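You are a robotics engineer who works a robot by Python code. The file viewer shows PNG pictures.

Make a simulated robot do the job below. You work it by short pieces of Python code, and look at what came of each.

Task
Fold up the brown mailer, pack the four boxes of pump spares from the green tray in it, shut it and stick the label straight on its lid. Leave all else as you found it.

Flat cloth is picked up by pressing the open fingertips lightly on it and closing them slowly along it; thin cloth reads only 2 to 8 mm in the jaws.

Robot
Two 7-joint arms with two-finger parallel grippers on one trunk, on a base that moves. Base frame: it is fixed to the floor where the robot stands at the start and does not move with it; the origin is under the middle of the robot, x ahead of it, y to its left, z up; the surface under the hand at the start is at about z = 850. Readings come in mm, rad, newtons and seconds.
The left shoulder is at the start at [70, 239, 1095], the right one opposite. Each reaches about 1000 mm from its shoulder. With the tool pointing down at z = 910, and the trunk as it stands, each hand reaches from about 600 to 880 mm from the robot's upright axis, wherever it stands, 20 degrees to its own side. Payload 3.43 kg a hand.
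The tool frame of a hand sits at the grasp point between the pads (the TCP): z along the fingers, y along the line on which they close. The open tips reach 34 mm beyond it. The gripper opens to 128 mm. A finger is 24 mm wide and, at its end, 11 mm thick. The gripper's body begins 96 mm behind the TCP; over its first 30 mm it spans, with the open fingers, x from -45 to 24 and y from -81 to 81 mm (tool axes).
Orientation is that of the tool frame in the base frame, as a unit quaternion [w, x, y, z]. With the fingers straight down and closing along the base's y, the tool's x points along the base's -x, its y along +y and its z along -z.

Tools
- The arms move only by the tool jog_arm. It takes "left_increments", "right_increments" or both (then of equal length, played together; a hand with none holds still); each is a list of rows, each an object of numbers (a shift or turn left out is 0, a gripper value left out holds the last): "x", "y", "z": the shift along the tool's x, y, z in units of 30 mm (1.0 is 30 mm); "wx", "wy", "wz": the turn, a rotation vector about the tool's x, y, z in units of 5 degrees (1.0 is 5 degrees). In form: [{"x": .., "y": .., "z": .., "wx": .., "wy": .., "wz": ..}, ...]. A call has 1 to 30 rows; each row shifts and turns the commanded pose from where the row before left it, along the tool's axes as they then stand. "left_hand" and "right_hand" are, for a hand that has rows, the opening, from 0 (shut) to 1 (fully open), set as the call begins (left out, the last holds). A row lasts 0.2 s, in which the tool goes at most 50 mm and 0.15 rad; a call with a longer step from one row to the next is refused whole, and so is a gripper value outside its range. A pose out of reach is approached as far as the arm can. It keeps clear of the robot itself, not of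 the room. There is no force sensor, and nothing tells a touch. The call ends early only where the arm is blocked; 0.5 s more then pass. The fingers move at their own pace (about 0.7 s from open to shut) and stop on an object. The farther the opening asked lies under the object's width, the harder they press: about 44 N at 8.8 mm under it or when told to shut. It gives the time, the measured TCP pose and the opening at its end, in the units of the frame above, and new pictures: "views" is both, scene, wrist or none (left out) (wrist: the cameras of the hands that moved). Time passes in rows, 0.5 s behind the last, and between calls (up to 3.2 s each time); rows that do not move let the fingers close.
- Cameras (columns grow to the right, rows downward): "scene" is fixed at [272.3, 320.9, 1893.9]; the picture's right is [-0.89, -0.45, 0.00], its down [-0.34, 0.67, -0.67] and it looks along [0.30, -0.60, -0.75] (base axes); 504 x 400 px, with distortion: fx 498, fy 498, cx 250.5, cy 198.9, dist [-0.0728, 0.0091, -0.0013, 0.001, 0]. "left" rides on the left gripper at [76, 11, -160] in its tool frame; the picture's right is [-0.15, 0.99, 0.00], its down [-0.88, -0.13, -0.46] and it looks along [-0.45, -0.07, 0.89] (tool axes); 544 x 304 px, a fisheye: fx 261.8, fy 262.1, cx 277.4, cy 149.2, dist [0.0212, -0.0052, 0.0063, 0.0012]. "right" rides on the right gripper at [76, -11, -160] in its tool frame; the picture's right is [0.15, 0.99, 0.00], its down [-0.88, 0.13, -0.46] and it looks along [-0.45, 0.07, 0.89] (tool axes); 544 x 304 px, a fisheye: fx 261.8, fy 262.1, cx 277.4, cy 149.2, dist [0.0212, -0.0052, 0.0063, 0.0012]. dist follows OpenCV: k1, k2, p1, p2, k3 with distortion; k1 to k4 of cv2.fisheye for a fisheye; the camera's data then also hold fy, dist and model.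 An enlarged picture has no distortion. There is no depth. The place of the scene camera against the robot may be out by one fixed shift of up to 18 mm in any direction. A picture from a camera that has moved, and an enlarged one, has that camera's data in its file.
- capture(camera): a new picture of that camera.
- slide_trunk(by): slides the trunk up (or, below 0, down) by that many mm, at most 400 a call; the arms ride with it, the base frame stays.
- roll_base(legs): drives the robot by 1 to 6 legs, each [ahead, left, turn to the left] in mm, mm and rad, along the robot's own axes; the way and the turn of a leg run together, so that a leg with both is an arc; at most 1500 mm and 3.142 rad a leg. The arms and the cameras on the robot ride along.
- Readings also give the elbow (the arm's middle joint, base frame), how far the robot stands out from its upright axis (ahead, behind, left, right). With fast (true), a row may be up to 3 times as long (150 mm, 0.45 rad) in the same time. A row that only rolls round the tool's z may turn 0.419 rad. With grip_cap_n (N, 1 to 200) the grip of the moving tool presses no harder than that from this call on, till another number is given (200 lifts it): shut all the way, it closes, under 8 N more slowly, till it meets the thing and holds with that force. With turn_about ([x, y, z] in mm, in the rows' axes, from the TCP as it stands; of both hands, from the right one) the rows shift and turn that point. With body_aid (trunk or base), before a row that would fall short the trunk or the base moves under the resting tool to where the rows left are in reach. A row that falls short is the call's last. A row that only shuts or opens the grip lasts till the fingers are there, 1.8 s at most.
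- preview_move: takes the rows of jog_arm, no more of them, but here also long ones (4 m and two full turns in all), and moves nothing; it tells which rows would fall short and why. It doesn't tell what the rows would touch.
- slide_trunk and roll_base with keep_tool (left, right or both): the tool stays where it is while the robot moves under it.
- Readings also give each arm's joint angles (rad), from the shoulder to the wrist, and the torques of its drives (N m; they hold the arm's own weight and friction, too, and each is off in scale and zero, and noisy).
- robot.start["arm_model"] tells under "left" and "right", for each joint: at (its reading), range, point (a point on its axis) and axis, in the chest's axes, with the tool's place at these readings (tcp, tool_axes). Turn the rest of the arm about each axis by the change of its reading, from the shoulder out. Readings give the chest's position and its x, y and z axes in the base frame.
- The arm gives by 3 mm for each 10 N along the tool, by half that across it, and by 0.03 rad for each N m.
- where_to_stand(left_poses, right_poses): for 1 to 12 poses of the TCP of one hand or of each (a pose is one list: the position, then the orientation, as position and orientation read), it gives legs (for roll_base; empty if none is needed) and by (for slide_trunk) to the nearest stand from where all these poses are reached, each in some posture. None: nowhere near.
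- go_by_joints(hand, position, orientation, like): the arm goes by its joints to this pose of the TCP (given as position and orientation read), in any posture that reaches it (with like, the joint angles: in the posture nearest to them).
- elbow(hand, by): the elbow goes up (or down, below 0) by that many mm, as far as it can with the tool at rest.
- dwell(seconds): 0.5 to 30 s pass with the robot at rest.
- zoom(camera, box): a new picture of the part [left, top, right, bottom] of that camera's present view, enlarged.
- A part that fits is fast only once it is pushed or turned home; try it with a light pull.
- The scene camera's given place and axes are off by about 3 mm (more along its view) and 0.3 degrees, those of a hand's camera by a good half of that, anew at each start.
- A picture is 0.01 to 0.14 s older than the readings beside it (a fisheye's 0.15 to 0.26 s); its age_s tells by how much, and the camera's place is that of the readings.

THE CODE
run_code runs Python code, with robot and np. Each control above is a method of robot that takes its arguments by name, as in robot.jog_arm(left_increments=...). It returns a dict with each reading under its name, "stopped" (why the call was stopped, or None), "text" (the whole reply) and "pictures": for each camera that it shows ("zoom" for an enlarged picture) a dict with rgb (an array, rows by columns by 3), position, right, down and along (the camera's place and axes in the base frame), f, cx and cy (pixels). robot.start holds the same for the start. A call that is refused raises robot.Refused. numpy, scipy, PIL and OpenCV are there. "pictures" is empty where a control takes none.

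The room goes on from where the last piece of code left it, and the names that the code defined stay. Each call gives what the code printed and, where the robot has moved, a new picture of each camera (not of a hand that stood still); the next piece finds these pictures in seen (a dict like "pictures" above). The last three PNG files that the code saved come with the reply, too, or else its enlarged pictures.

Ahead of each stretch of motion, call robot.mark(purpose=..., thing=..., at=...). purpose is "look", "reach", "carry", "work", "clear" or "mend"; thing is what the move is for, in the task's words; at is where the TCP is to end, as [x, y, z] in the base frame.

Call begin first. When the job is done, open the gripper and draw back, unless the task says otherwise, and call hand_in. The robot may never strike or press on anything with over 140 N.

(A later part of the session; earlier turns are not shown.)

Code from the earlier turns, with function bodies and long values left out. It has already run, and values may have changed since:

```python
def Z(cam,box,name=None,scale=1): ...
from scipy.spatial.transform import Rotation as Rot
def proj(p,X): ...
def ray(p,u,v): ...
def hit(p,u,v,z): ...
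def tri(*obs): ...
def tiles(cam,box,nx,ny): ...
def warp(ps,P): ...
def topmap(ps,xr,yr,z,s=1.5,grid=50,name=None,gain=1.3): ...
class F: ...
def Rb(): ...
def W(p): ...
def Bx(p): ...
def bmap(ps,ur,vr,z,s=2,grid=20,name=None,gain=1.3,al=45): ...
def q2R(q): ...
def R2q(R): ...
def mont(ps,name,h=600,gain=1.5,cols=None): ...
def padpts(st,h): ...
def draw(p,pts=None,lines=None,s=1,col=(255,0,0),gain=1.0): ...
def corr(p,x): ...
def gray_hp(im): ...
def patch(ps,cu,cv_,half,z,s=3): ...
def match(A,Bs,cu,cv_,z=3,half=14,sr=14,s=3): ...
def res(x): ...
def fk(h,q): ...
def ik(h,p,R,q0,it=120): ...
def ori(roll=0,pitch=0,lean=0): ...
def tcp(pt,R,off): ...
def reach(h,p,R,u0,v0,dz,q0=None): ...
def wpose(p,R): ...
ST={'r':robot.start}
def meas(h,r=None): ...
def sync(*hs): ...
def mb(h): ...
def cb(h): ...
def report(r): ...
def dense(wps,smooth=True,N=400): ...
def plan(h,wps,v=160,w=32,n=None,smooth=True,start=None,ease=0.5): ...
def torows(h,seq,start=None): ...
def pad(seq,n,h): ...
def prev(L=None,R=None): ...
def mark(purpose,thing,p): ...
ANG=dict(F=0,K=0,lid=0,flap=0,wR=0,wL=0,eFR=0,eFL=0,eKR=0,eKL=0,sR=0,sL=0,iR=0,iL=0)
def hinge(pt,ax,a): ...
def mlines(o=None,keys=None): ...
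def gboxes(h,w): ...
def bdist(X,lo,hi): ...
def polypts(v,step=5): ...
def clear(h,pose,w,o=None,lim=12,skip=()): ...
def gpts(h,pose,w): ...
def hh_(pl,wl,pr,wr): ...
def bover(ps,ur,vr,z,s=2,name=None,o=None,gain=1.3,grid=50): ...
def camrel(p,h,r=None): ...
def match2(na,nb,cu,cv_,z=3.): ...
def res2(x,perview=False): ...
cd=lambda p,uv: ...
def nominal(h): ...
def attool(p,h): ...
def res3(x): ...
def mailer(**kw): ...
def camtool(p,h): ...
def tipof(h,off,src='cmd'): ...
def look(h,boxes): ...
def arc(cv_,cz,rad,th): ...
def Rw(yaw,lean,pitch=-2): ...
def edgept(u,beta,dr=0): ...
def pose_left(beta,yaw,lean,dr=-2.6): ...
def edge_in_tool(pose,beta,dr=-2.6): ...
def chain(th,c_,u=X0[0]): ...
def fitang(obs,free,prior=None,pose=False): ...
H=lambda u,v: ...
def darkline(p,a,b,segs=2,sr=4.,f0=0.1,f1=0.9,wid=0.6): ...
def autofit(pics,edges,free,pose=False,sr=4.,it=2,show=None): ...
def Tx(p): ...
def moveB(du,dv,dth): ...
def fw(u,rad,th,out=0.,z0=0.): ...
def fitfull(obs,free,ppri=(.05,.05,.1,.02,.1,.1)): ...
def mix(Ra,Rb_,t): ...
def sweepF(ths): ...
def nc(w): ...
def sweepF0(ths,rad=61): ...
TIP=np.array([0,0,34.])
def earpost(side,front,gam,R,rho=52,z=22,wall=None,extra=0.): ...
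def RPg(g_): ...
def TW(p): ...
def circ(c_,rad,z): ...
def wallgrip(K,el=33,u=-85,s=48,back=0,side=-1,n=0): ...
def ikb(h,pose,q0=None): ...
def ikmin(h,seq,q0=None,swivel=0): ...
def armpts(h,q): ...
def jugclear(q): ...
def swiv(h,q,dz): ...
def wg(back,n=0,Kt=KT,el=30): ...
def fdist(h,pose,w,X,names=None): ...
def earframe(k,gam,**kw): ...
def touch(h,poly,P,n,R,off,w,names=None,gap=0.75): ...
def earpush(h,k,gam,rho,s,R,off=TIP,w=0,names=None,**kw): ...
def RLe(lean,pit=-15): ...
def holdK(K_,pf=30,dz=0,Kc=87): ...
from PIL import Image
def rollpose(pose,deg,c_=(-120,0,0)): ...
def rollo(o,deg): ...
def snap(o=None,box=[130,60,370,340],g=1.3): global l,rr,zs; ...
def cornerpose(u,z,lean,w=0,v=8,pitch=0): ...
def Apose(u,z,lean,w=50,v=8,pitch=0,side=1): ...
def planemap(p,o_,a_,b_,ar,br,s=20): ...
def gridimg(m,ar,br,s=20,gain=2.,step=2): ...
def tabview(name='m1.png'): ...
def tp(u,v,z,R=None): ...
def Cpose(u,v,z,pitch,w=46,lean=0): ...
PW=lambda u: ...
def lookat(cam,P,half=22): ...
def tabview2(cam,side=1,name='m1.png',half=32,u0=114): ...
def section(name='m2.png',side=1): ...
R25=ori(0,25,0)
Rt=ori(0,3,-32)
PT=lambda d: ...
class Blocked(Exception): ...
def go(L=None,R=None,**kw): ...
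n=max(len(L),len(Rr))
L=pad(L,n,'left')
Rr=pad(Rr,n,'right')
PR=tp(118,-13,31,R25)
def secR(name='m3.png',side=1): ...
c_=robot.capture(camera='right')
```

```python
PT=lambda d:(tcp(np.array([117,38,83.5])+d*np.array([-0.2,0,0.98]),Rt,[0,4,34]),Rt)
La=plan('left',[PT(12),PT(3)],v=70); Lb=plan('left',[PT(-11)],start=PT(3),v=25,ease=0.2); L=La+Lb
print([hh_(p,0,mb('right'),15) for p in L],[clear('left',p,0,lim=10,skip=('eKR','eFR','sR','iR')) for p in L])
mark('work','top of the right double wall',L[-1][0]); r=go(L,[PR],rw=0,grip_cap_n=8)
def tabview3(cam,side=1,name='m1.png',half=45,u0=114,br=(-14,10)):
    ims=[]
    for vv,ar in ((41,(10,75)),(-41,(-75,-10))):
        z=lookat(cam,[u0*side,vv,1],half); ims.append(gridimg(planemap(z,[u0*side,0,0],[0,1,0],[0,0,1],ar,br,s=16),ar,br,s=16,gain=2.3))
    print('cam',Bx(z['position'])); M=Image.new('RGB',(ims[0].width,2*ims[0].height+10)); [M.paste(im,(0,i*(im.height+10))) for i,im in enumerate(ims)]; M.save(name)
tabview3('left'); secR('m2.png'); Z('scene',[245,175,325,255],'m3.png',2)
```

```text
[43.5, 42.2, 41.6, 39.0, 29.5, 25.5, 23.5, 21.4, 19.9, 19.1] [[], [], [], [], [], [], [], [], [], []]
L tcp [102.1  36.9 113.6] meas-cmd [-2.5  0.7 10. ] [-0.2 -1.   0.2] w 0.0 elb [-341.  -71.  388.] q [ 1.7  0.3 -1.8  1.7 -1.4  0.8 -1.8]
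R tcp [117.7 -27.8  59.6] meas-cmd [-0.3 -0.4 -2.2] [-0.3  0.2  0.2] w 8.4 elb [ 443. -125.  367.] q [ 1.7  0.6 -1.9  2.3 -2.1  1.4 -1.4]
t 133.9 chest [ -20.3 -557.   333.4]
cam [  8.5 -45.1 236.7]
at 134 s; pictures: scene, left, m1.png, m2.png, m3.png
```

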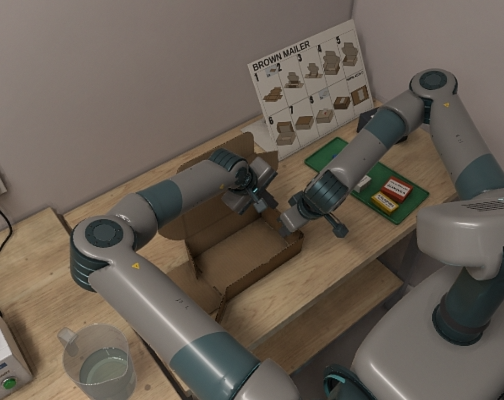

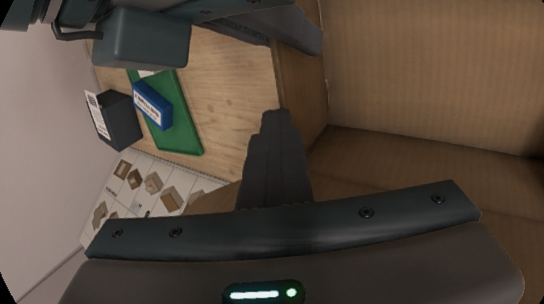

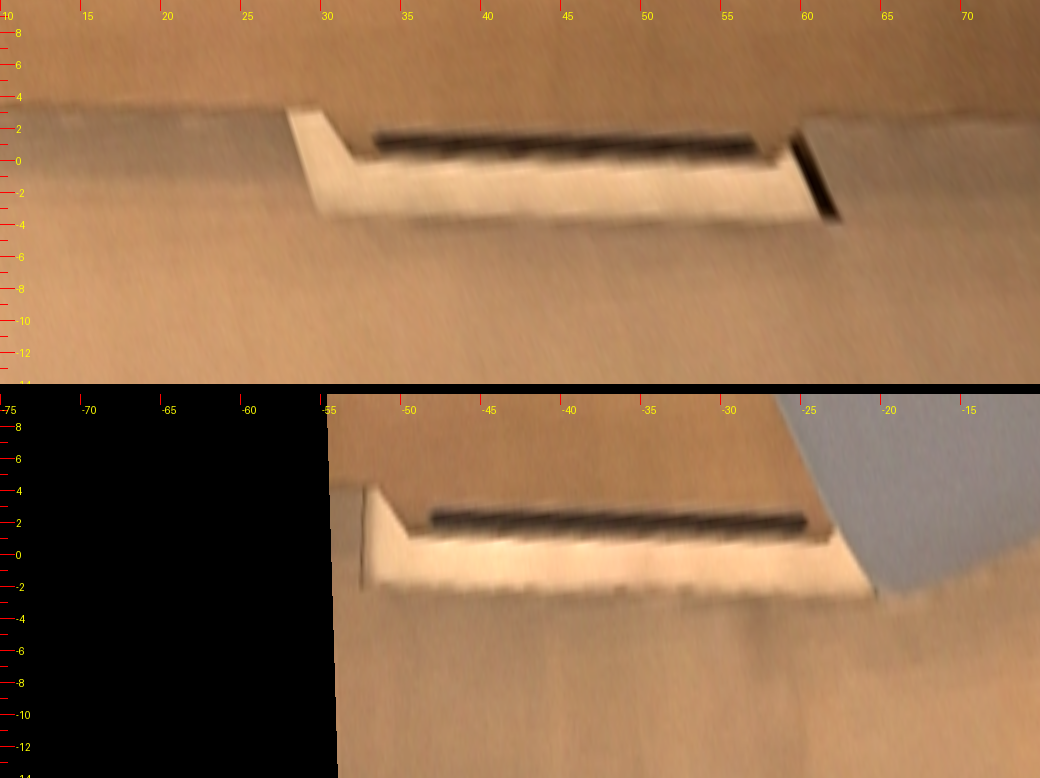

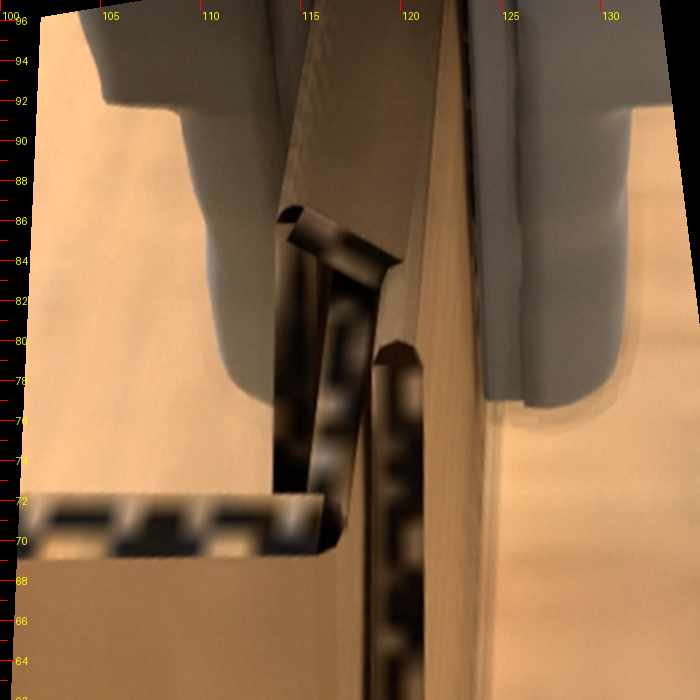

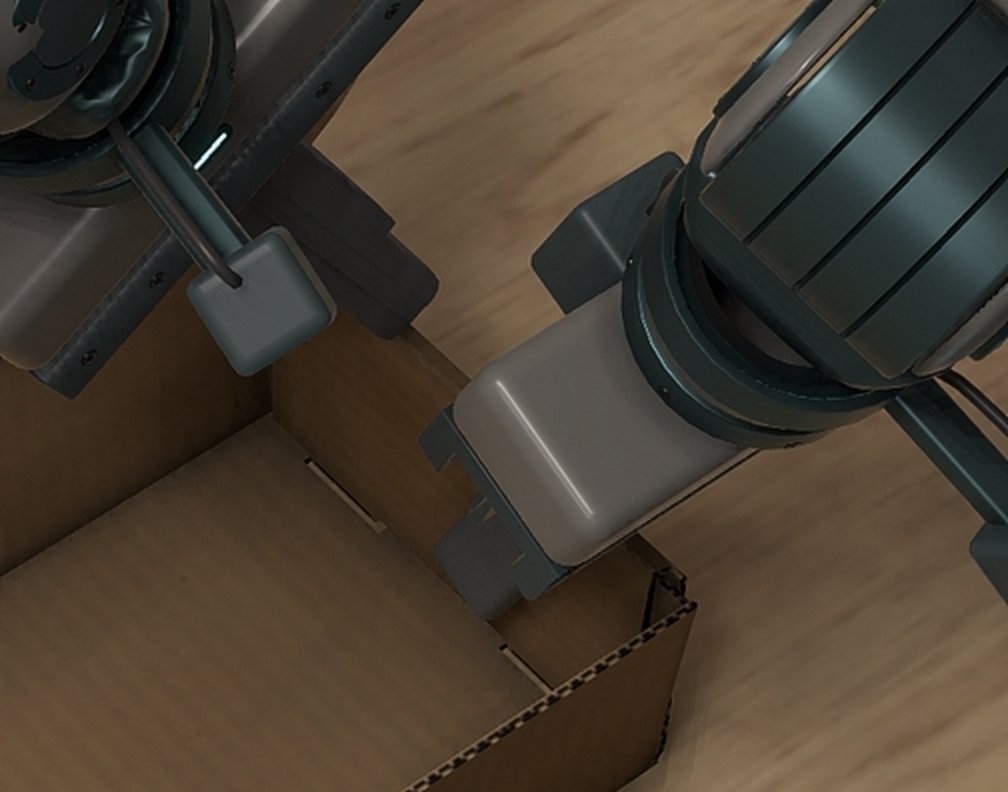

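```python
mark('work','top of the right double wall',PT(-20)[0]); r=go(plan('left',[PT(-20)],n=3,ease=0))
print(r['left_joint torques'])
tabview3('left'); secR('m2.png')
```

```text
L tcp [102.7  38.5 111.6] meas-cmd [-3.7  2.3 16.8] [-0.3 -1.1  0. ] w 0.0 elb [-340.  -70.  384.] q [ 1.7  0.3 -1.8  1.7 -1.4  0.8 -1.8]
R tcp [117.8 -27.8  59.6] meas-cmd [-0.2 -0.5 -2.2] [-0.3  0.2  0.2] w 8.5 elb [ 443. -122.  369.] q [ 1.7  0.6 -1.9  2.3 -2.1  1.4 -1.4]
t 134.7 chest [ -21.7 -557.9  332.8]
[9.76, -1.35, -7.22, -4.29, -1.06, 2.5, -0.12]
cam [  9.3 -43.9 233.6]
at 135 s; pictures: scene, m1.png, m2.png
```

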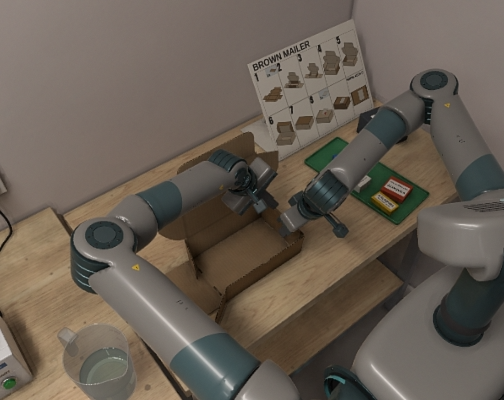

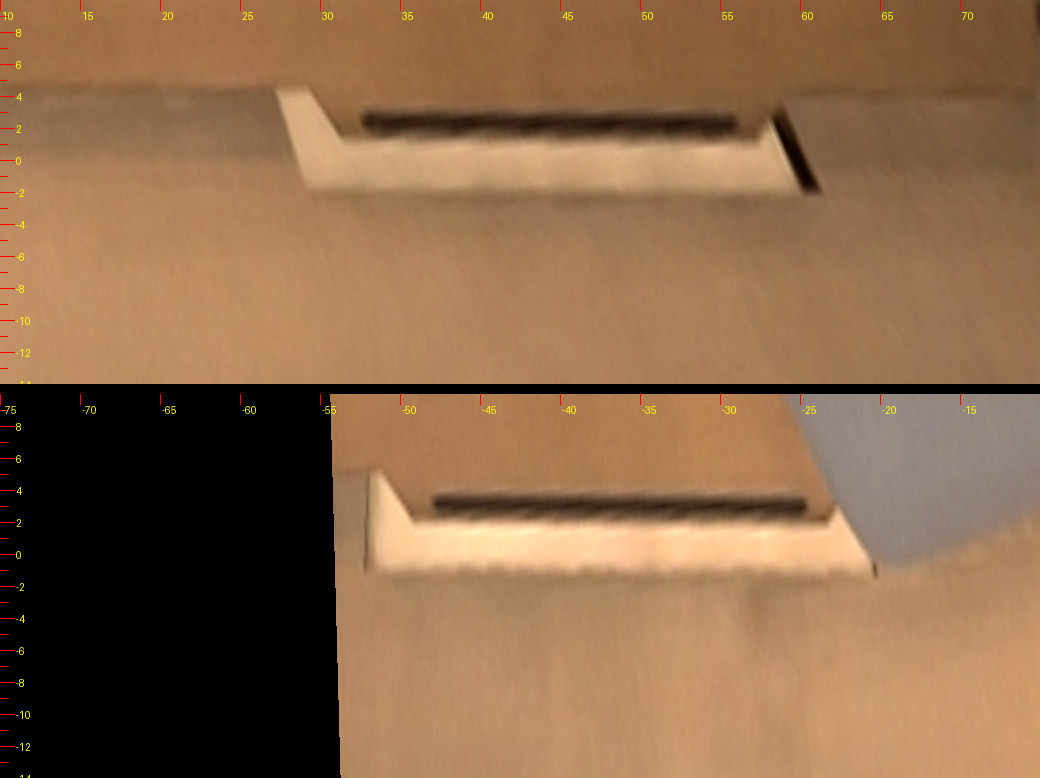

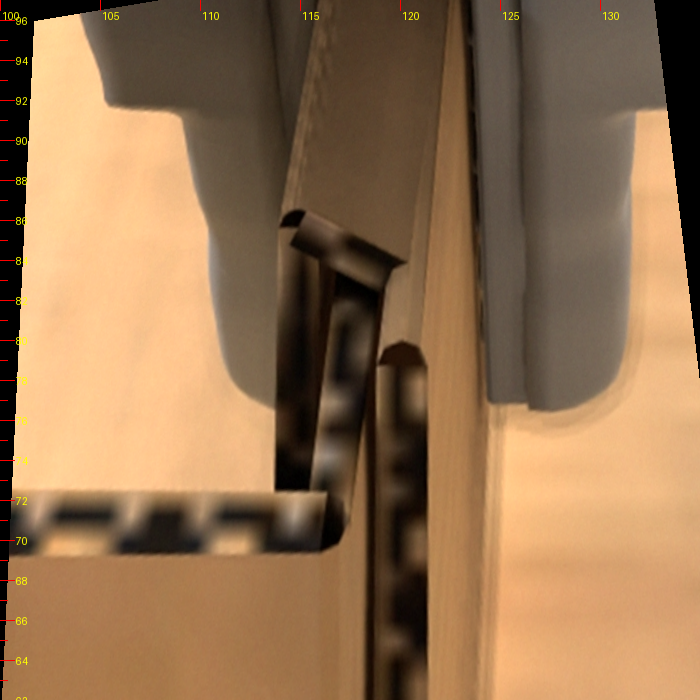

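```python
z1=lookat('scene',[118,-70,76],12); gridimg(planemap(z1,[0,-70,0],[1,0,0],[0,0,1],(100,135),(60,95),s=20),(100,135),(60,95),s=20,gain=2.8).save('m1.png')
zz=lookat('right',[117,76,78],30); draw(zz,s=2,gain=2).save('m2.png')
zz=lookat('scene',[113,42,2],14); draw(zz,s=2,gain=2.6).save('m3.png')
```

```text
at 135 s; pictures: m1.png, m2.png, m3.png
```

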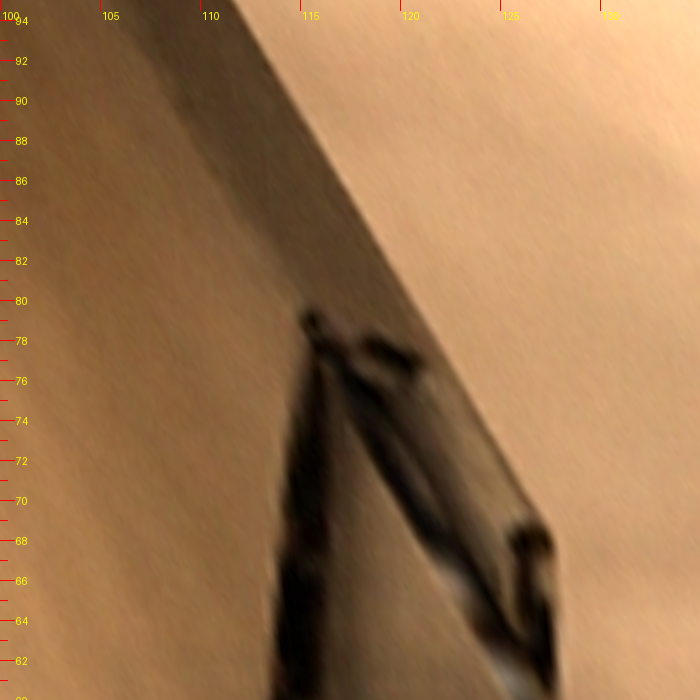

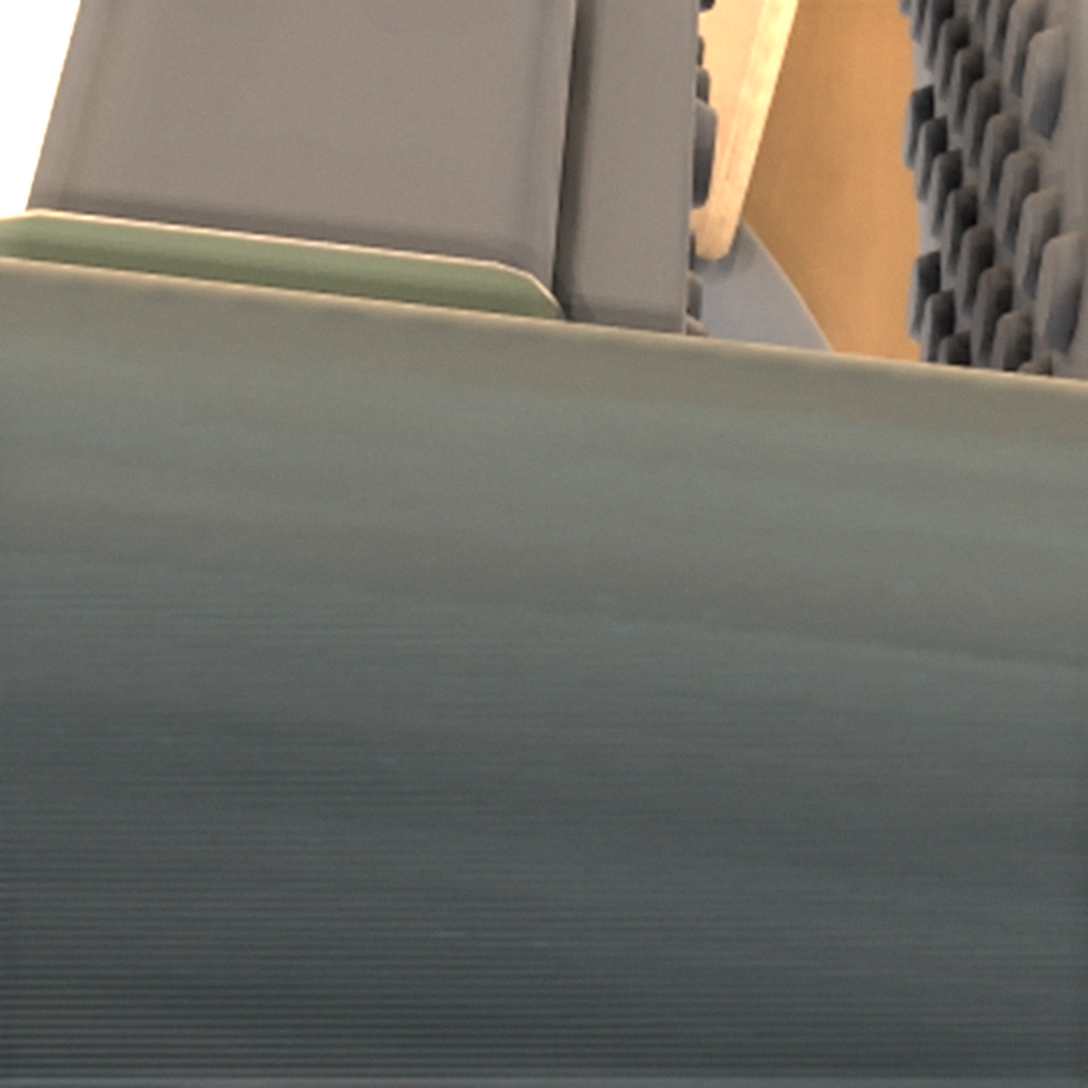

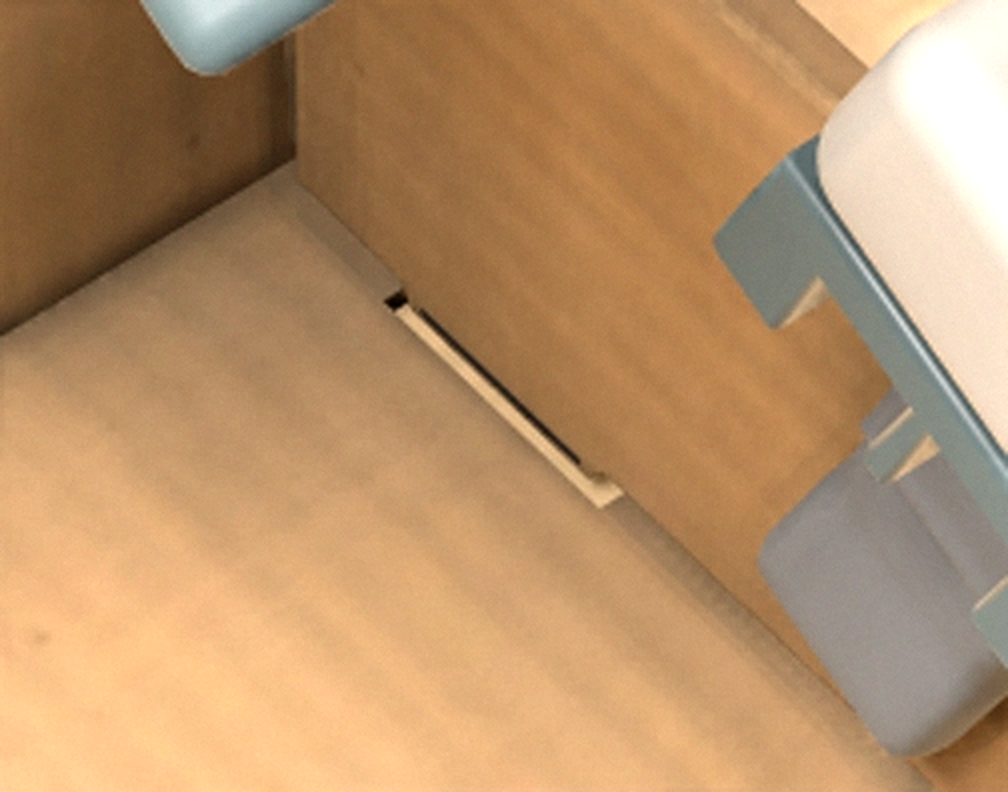

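```python
def force(h,tau,tau0,off=TIP):
    r_=ST['r']; A_=np.array(r_['chest axes']).T; q=np.array(r_[h+'_joint angles']); pp,RR_,pts,axs=fk(h,q); P=pp+RR_@np.array(off,float)
    J=np.cross(axs,(P-pts)/1000); F,res,_,_=np.linalg.lstsq(J,np.array(tau)-np.array(tau0),rcond=None)
    return (Rb().T@A_@F).round(1),(J@F-(np.array(tau)-np.array(tau0))).round(1)
TL0=[25.96,2.28,7.43,-3.92,0.05,-0.87,0.11]
print(force('left',r['left_joint torques'],TL0))
```

```text
(array([  7.5,   5.5, -33.7]), array([-0.2,  0.2,  0.1,  0.2, -0.1, -0.4,  0.2]))
at 135 s; pictures: none, as the robot has not moved
```

```python
P5=(PT(-20)[0]+[2.5,-1.5,-11],Rt)
mark('work','top of the right double wall',P5[0]); r=go(plan('left',[P5],n=3,ease=0))
print(force('left',r['left_joint torques'],TL0))
tabview3('left'); secR('m2.png')
```

```text
L tcp [104.9  38.3 108.2] meas-cmd [-4.   3.6 24.4] [ 0.2 -1.8  0.5] w 0.0 elb [-342.  -70.  383.] q [ 1.7  0.3 -1.8  1.7 -1.4  0.7 -1.8]
R tcp [118.2 -27.9  59.5] meas-cmd [ 0.2 -0.5 -2.3] [-0.3  0.6  0.3] w 8.7 elb [ 444. -126.  365.] q [ 1.7  0.6 -1.9  2.3 -2.1  1.4 -1.4]
t 135.8 chest [ -21.1 -558.5  332.3]
(array([  8.7,   2.8, -47.9]), array([-0.1, -0.1,  0.3, -0.2,  0.1,  0.5,  0.3]))
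cam [ 10.7 -47.4 229.5]
at 136 s; pictures: scene, left, m1.png, m2.png
```

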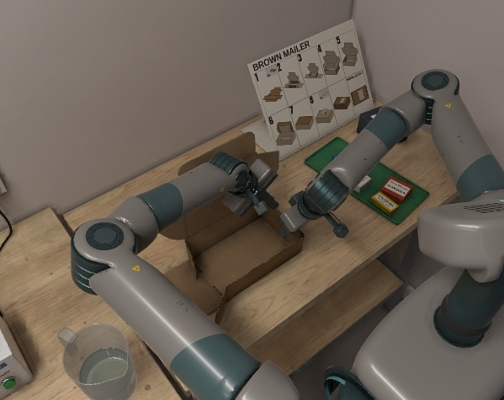

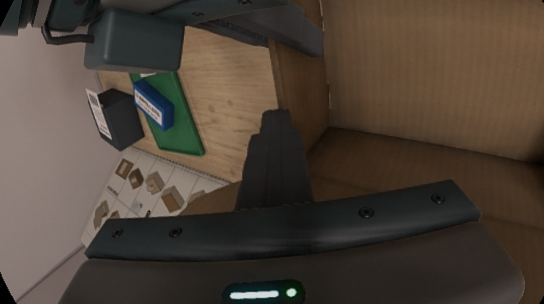

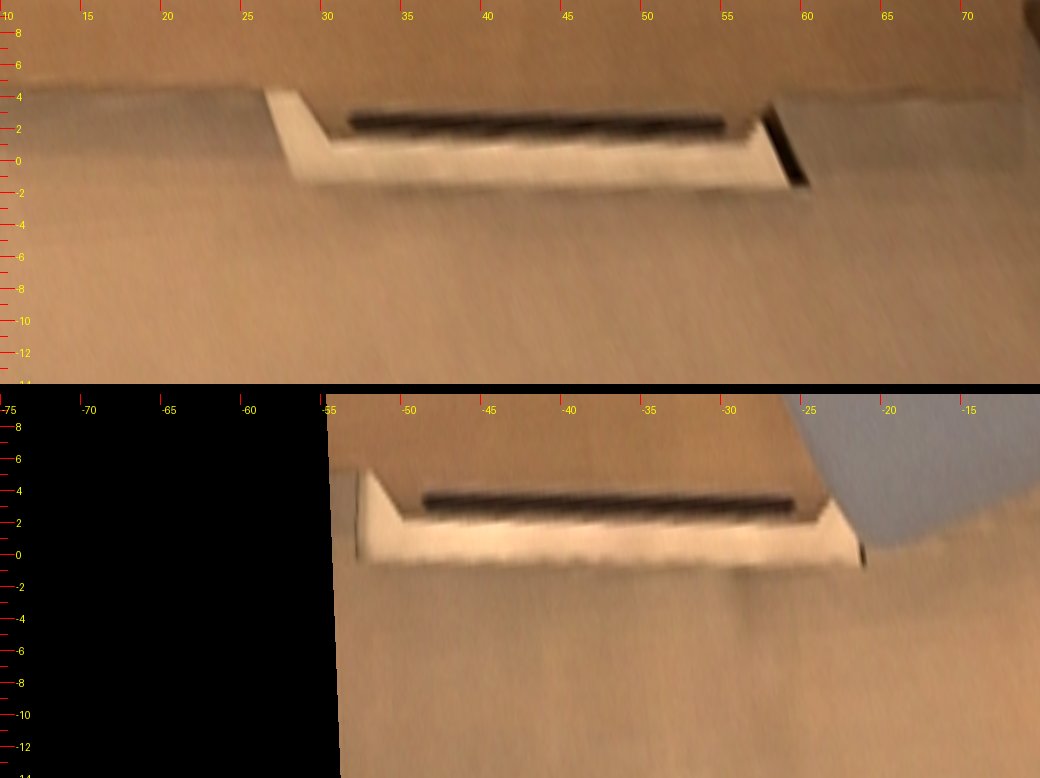

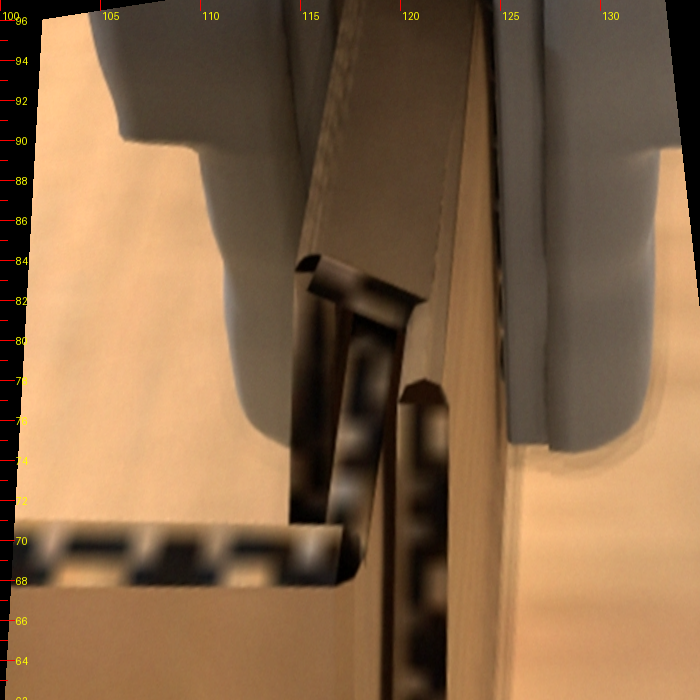

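```python
zz=lookat('scene',[117,36,84],14); draw(zz,s=2,gain=2.6,pts=W(np.array([tipof('left',[12,11,34],'m'),tipof('left',[12,-11,34],'m'),tipof('left',[12,0,34],'m')]))).save('m1.png')
zz=lookat('left',[117,22,84],36); draw(zz,s=2,gain=2.2).save('m2.png')
print(tipof('left',[12,11,34],'m'),tipof('left',[12,0,34],'m'),tipof('left',[12,-11,34],'m'))
```

```text
[115.1  28.3  73.3] [124.3  28.4  79.4] [133.4  28.5  85.6]
at 136 s; pictures: m1.png, m2.png
```

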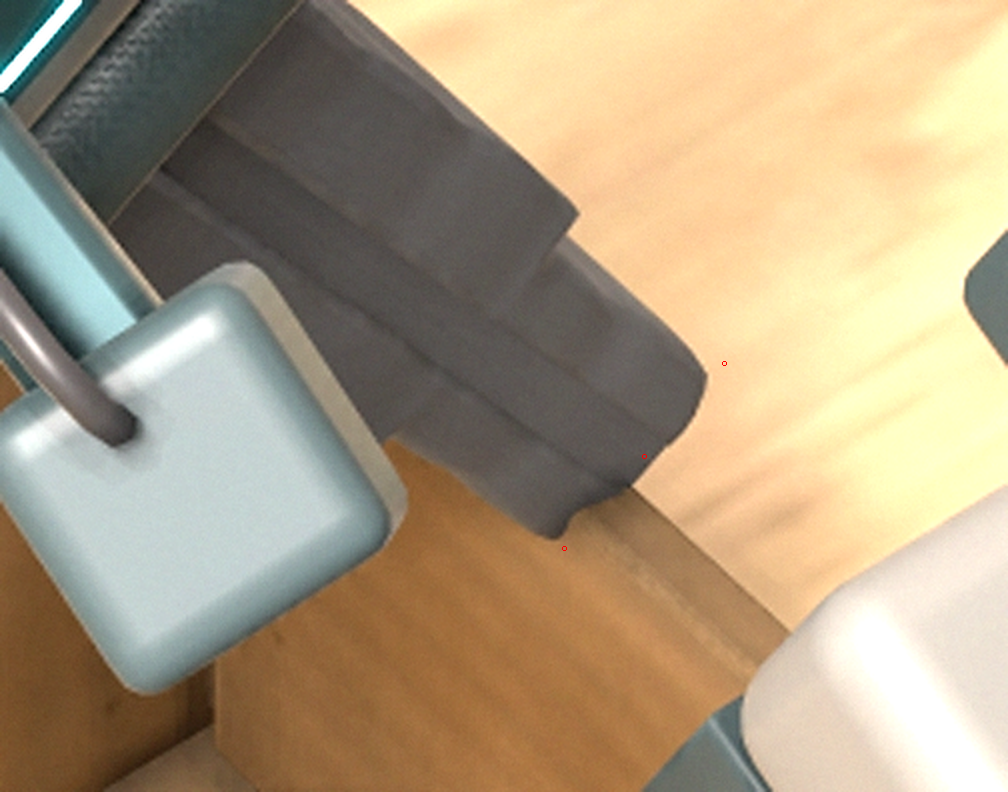

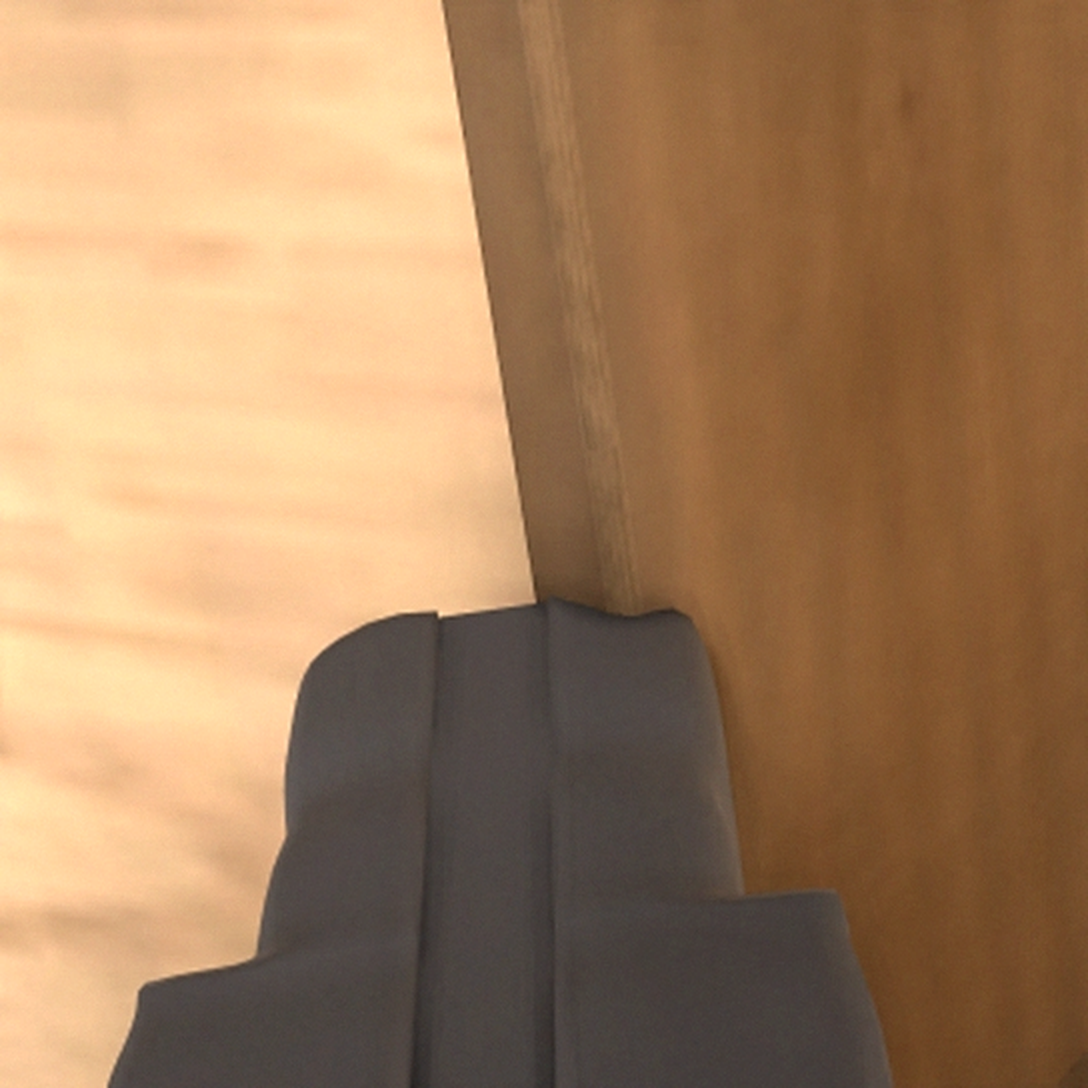

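```python
za=Z('scene',[175,225,255,325]); draw(corr(za,'scene'),lines=mlines(mailer()),s=2,gain=1.6).save('m1.png')
zb=Z('scene',[150,120,290,250]); draw(corr(zb,'scene'),lines=mlines(mailer()),s=2,gain=1.6).save('m2.png')
rr=robot.capture(camera='right')['pictures']['right']; draw(corr(rr,'right'),lines=mlines(mailer()),s=2,gain=1.5).save('m3.png')
```

```text
at 136 s; pictures: m1.png, m2.png, m3.png
```

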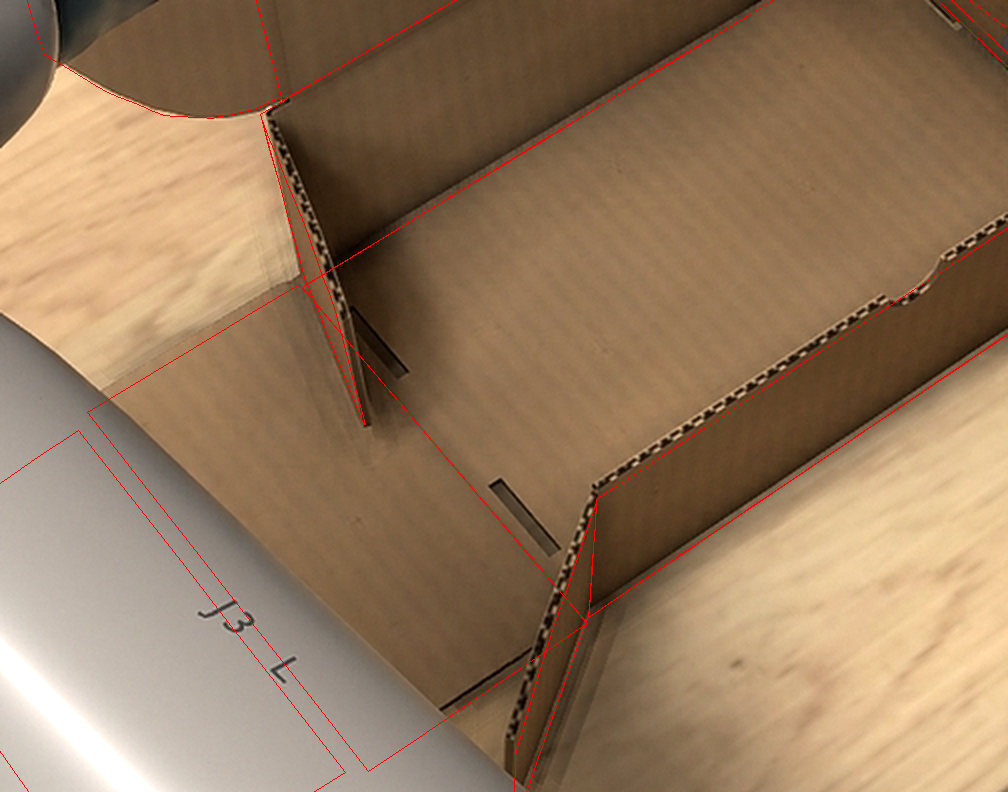

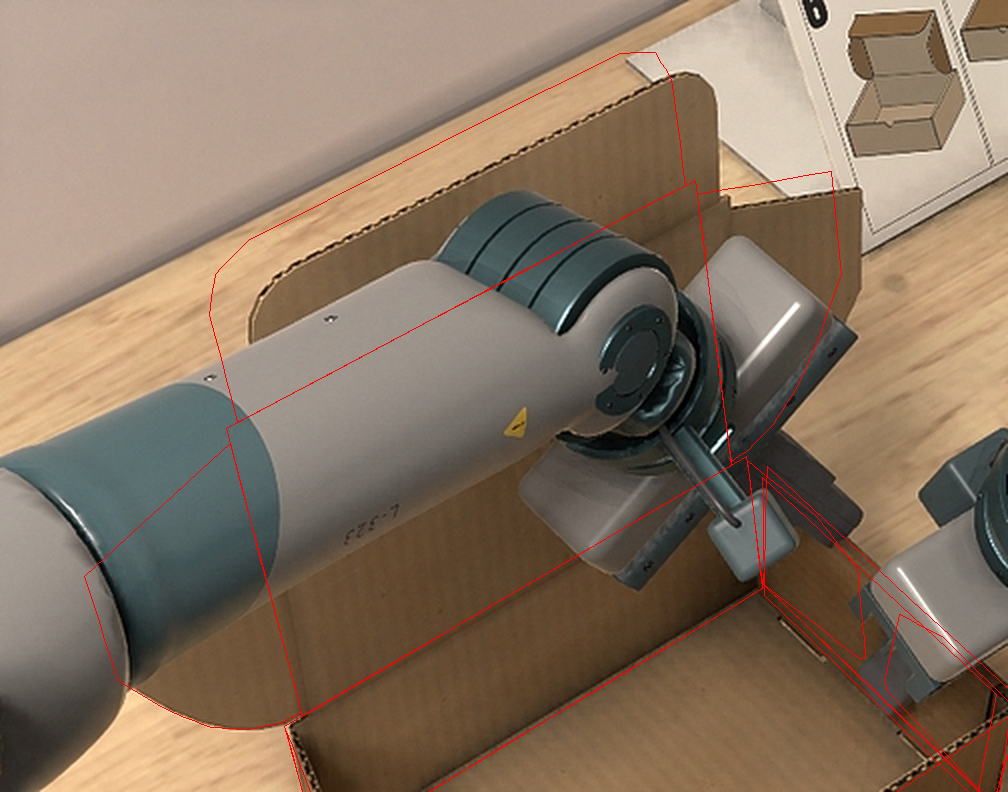

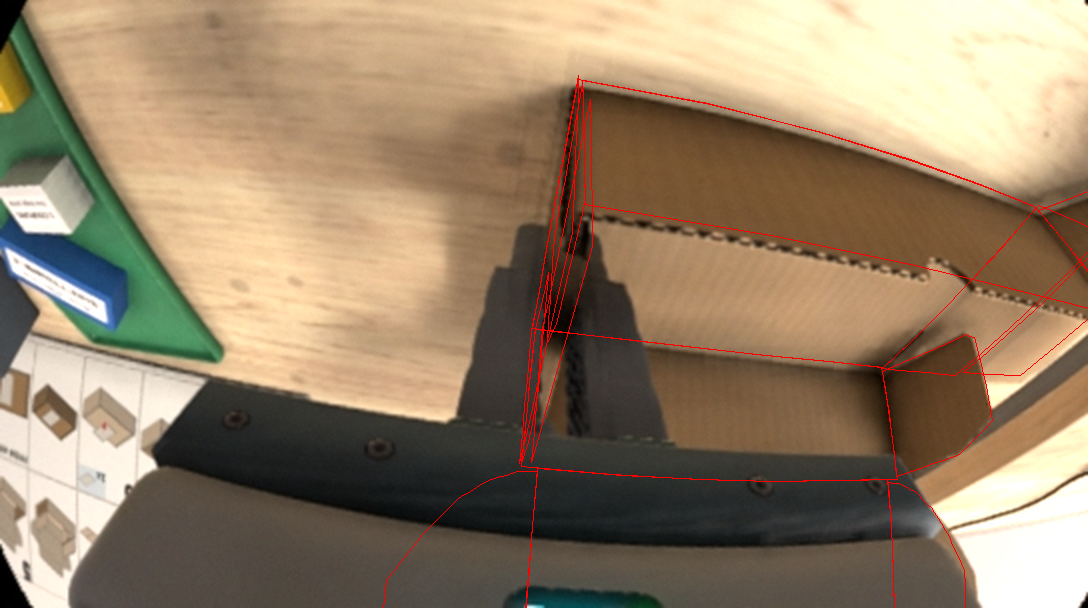

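```python
ANG.update(K=83,F=84)
def hhd(pl,wl,pr,wr):
    out={}
    for nl,bl in gboxes('left',wl).items():
        X=np.stack(np.meshgrid(*[np.linspace(bl[0][i],bl[1][i],7) for i in range(3)]),-1).reshape(-1,3)
        if nl=='wrist': X=X[np.hypot(X[:,0],X[:,1])<=52]
        Y=(X@pl[1].T+pl[0]-pr[0])@pr[1]
        for nr,br_ in gboxes('right',wr).items():
            if nr=='wrist': d_=np.hypot(np.maximum(np.hypot(Y[:,0],Y[:,1])-48,0),np.maximum(np.maximum(-330-Y[:,2],Y[:,2]+165),0)).min()
            else: d_=bdist(Y,*br_).min()
            out[nl,nr]=round(float(d_),1)
    k=min(out,key=out.get); return out[k],k
for rl,pit,ln,vv in ((0,0,-6,40),(0,0,-10,42),(0,-3,-8,36),(-10,0,-6,36),(-15,0,-6,34)):
    R_=Rot.from_euler('z',rl,degrees=True).as_matrix()@ori(0,pit,ln); p=(tcp([111.5,vv,82],R_,TIP),R_)
    q,e=ikmin('left',plan('left',[p]))[-1]
    print(rl,pit,ln,vv,hhd(p,0,mb('right'),9),clear('left',p,0,lim=25,skip=('iR','sR','eKR','eFR')),jugclear(q),q.round(1),round(e,1))
print(hhd(mb('left'),0,mb('right'),9))
```

```text
0 0 -6 40 (7.8, ('cam', 'wrist')) [('lid', 'body', 16.4), ('flap', 'body', 18.9), ('wR', 'body', 17.3)] 181 [ 1.8 -0.  -1.9  1.4 -1.2  1.2 -1.9] 0.0
0 0 -10 42 (14.0, ('cam', 'wrist')) [('lid', 'body', 13.6), ('flap', 'body', 16.9), ('wR', 'body', 15.4)] 170 [ 1.8  0.  -1.9  1.4 -1.2  1.1 -1.9] 0.0
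0 -3 -8 36 (16.7, ('cam', 'wrist')) [('lid', 'body', 12.9), ('flap', 'body', 14.8), ('wR', 'body', 14.3)] 172 [ 1.8 -0.  -1.9  1.4 -1.2  1.2 -1.9] 0.0
-10 0 -6 36 (14.5, ('cam', 'wrist')) [('lid', 'body', 7.4), ('flap', 'body', 9.5), ('wR', 'body', 19.8)] 177 [ 1.8 -0.  -1.9  1.4 -1.2  1.2 -2. ] 0.0
-15 0 -6 34 (20.0, ('cam', 'wrist')) [('lid', 'body', 3.4), ('flap', 'body', 5.5), ('wR', 'body', 20.2)] 176 [ 1.8 -0.  -1.9  1.4 -1.2  1.2 -2.1] 0.0
(23.4, ('cam', 'body2'))
at 136 s; pictures: none, as the robot has not moved
```

```python
pm,Rm=mb('right'); Tc=np.array([pm[0]+4.35,-22,79.]); offT=Rm.T@(Tc-pm); print(offT)
def leanpose(eps,extra=0,dz=0):
    e=np.radians(eps); w_=(53*np.sin(e)+8.7)/np.cos(e); R_=Rot.from_euler('y',-(eps+extra),degrees=True).as_matrix()@R25
    return (tcp(Tc+[0,0,dz],R_,[offT[0],-w_/2,offT[2]]),R_),w_
for eps in (0,5,10,13):
    p,w_=leanpose(eps); print(eps,p[0],round(w_,1),hhd(mb('left'),0,p,w_),clear('right',p,w_,lim=10,skip=('iR','sR','eKR','eFR')))
```

```text
[-13.5  -4.2 -15.3]
0 [118.2 -27.8  59.4] 8.7 (21.6, ('cam', 'body2')) []
5 [117.6 -27.8  58.9] 13.4 (11.3, ('cam', 'body2')) []
10 [117.  -27.8  58.1] 18.2 (10.0, ('cam', 'body2')) []
13 [116.6 -27.8  57.5] 21.2 (6.3, ('cam', 'wrist')) []
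at 136 s; pictures: none, as the robot has not moved
```

```python
Rr=[leanpose(0)[0]]+[leanpose(9*f,3*f,-8*f)[0] for f in (.15,.4,.65,.88,1)]
if prev(None,Rr):
    mark('work','tabs of the right inner wall',Rr[-1][0]); r=go(None,Rr,rw=0,grip_cap_n=200)
    print(force('left',r['left_joint torques'],TL0))
    tabview3('left'); secR('m2.png'); Z('scene',[215,165,335,285],'m3.png',2)
```

```text
preview: every row is in reach
L tcp [104.1  38.6 108.5] meas-cmd [-4.8  3.9 24.7] [ 0.3 -1.6  0.4] w 0.0 elb [-339.  -73.  382.] q [ 1.7  0.3 -1.8  1.7 -1.4  0.7 -1.8]
R tcp [115.5 -28.3  57.6] meas-cmd [-2.7 -0.5  7.5] [-0.   4.6  0.7] w 14.0 elb [ 411. -106.  381.] q [ 1.7  0.5 -2.   2.3 -2.1  1.5 -1.4]
t 137.5 chest [ -22.1 -560.1  335.7]
(array([ 14.2,   2.9, -48.7]), array([-0. , -0. ,  0.1, -0. , -0. ,  0.1,  0.2]))
cam [  8.4 -47.5 229.3]
at 138 s; pictures: scene, right, m1.png, m2.png, m3.png
```

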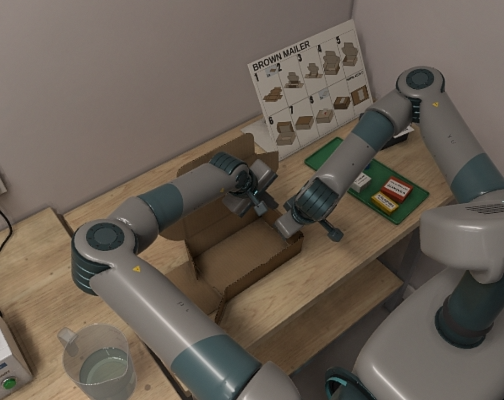

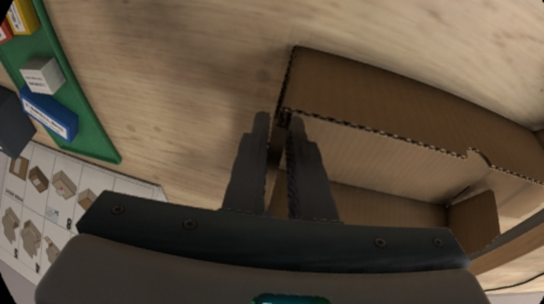

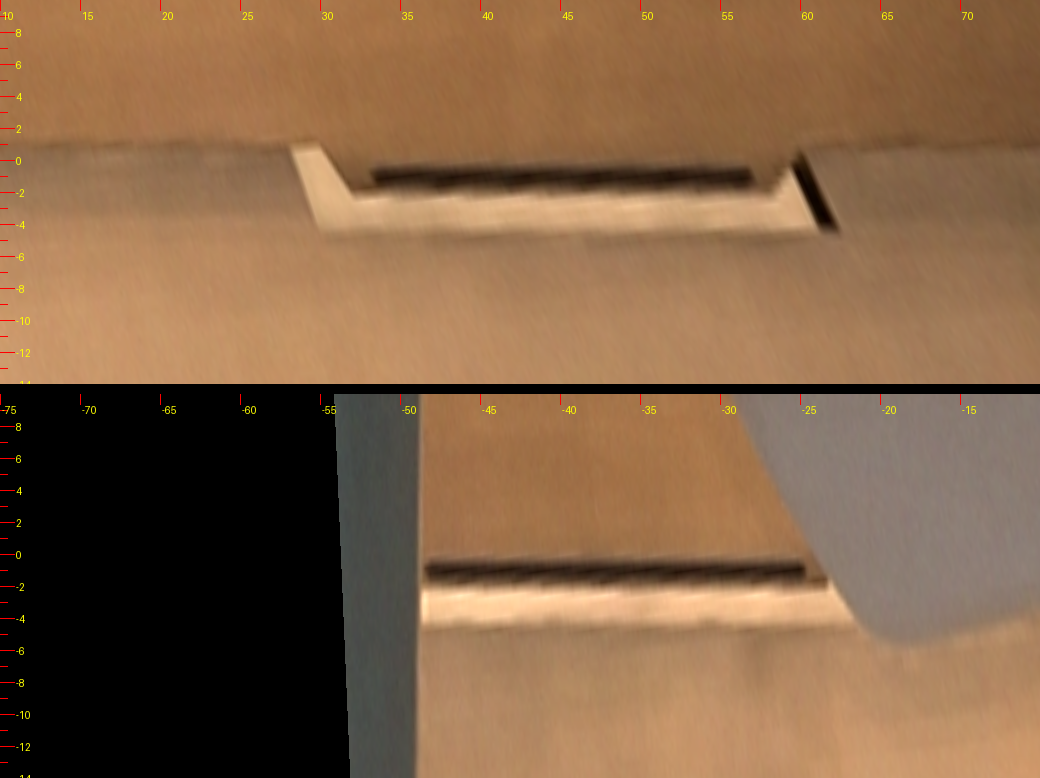

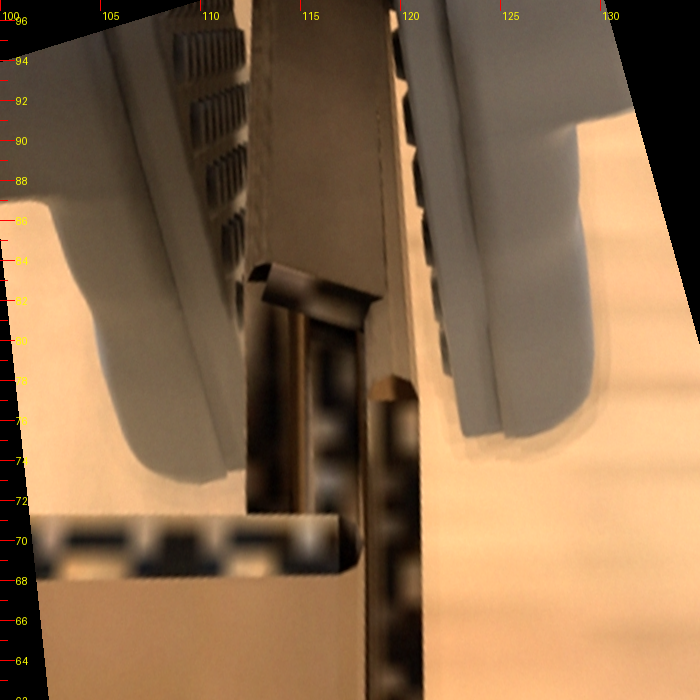

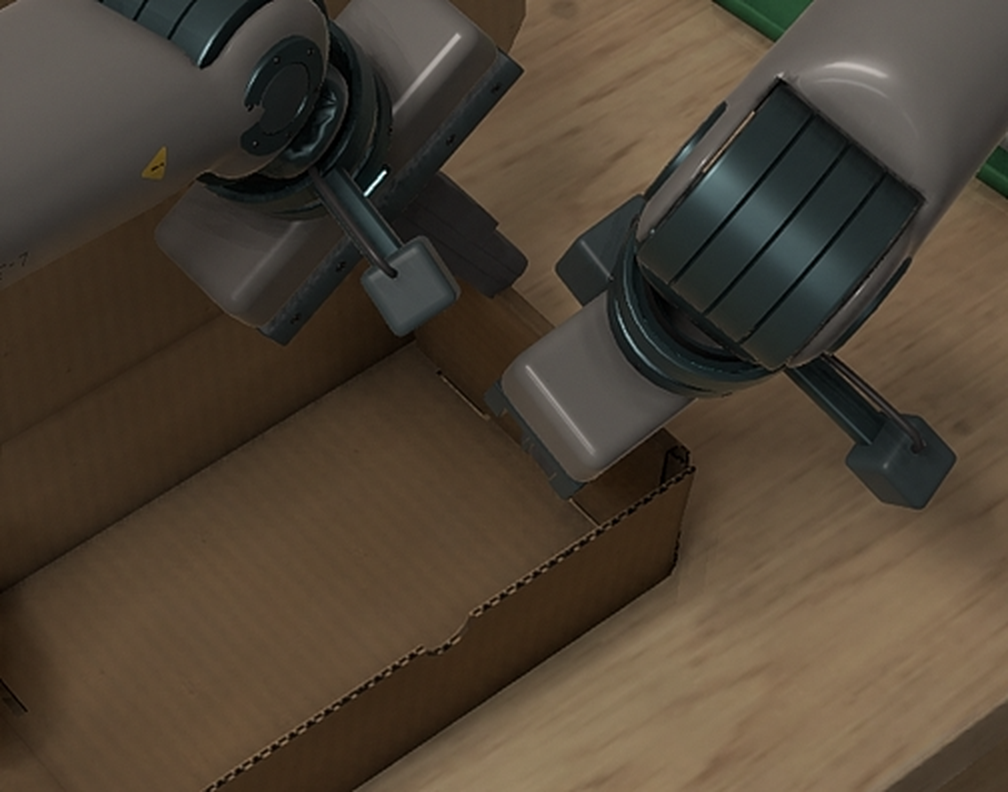

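```python
Rt2=ori(0,1,-39); tipc=tipof('left',[0,5,34]); P6=(tcp(tipc+[-1,0,0],Rt2,[0,5,34]),Rt2)
Rr=[leanpose(9+5*f,3+2*f,-8-4*f)[0] for f in (.1,.35,.65,.9,1)]
L=plan('left',[P6],n=3); 
pl=(tcp(tipof('left',[0,5,34],'m'),ori(0,1,-40.5),[0,5,34]),ori(0,1,-40.5)); print(hhd(pl,0,leanpose(15)[0],22),clear('left',pl,0,mailer(K=85),lim=20,skip=('iR','sR','eKR','eFR')),jugclear(ikmin('left',L)[-1][0]))
if prev(L,Rr):
    mark('work','tabs of the right inner wall',Rr[-1][0]); r=go(L,Rr)
    print(force('left',r['left_joint torques'],TL0))
    tabview3('left'); secR('m2.png'); Z('scene',[215,165,335,285],'m3.png',2)
```

```text
(14.2, ('cam', 'body2')) [('lid', 'body', 5.0), ('flap', 'wrist', 10.9)] 70
preview: every row is in reach
L tcp [100.   38.3 105.1] meas-cmd [-4.2  2.4 23.2] [ 0.6 -2.1  0.8] w 0.0 elb [-368.  -79.  350.] q [ 1.6  0.3 -1.8  1.7 -1.4  0.7 -1.9]
R tcp [114.8 -27.6  57.6] meas-cmd [-3.6  0.2 12.7] [0.1 4.9 0.6] w 21.0 elb [381. -91. 383.] q [ 1.7  0.5 -2.   2.2 -2.1  1.5 -1.4]
t 139.0 chest [ -21.1 -561.7  334.5]
(array([  8.7,   1. , -44.4]), array([-0.1,  0. ,  0.1, -0.1,  0.3,  0.1,  0.4]))
cam [-11.2 -43.6 214.6]
at 139 s; pictures: scene, right, left, m1.png, m2.png, m3.png
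```

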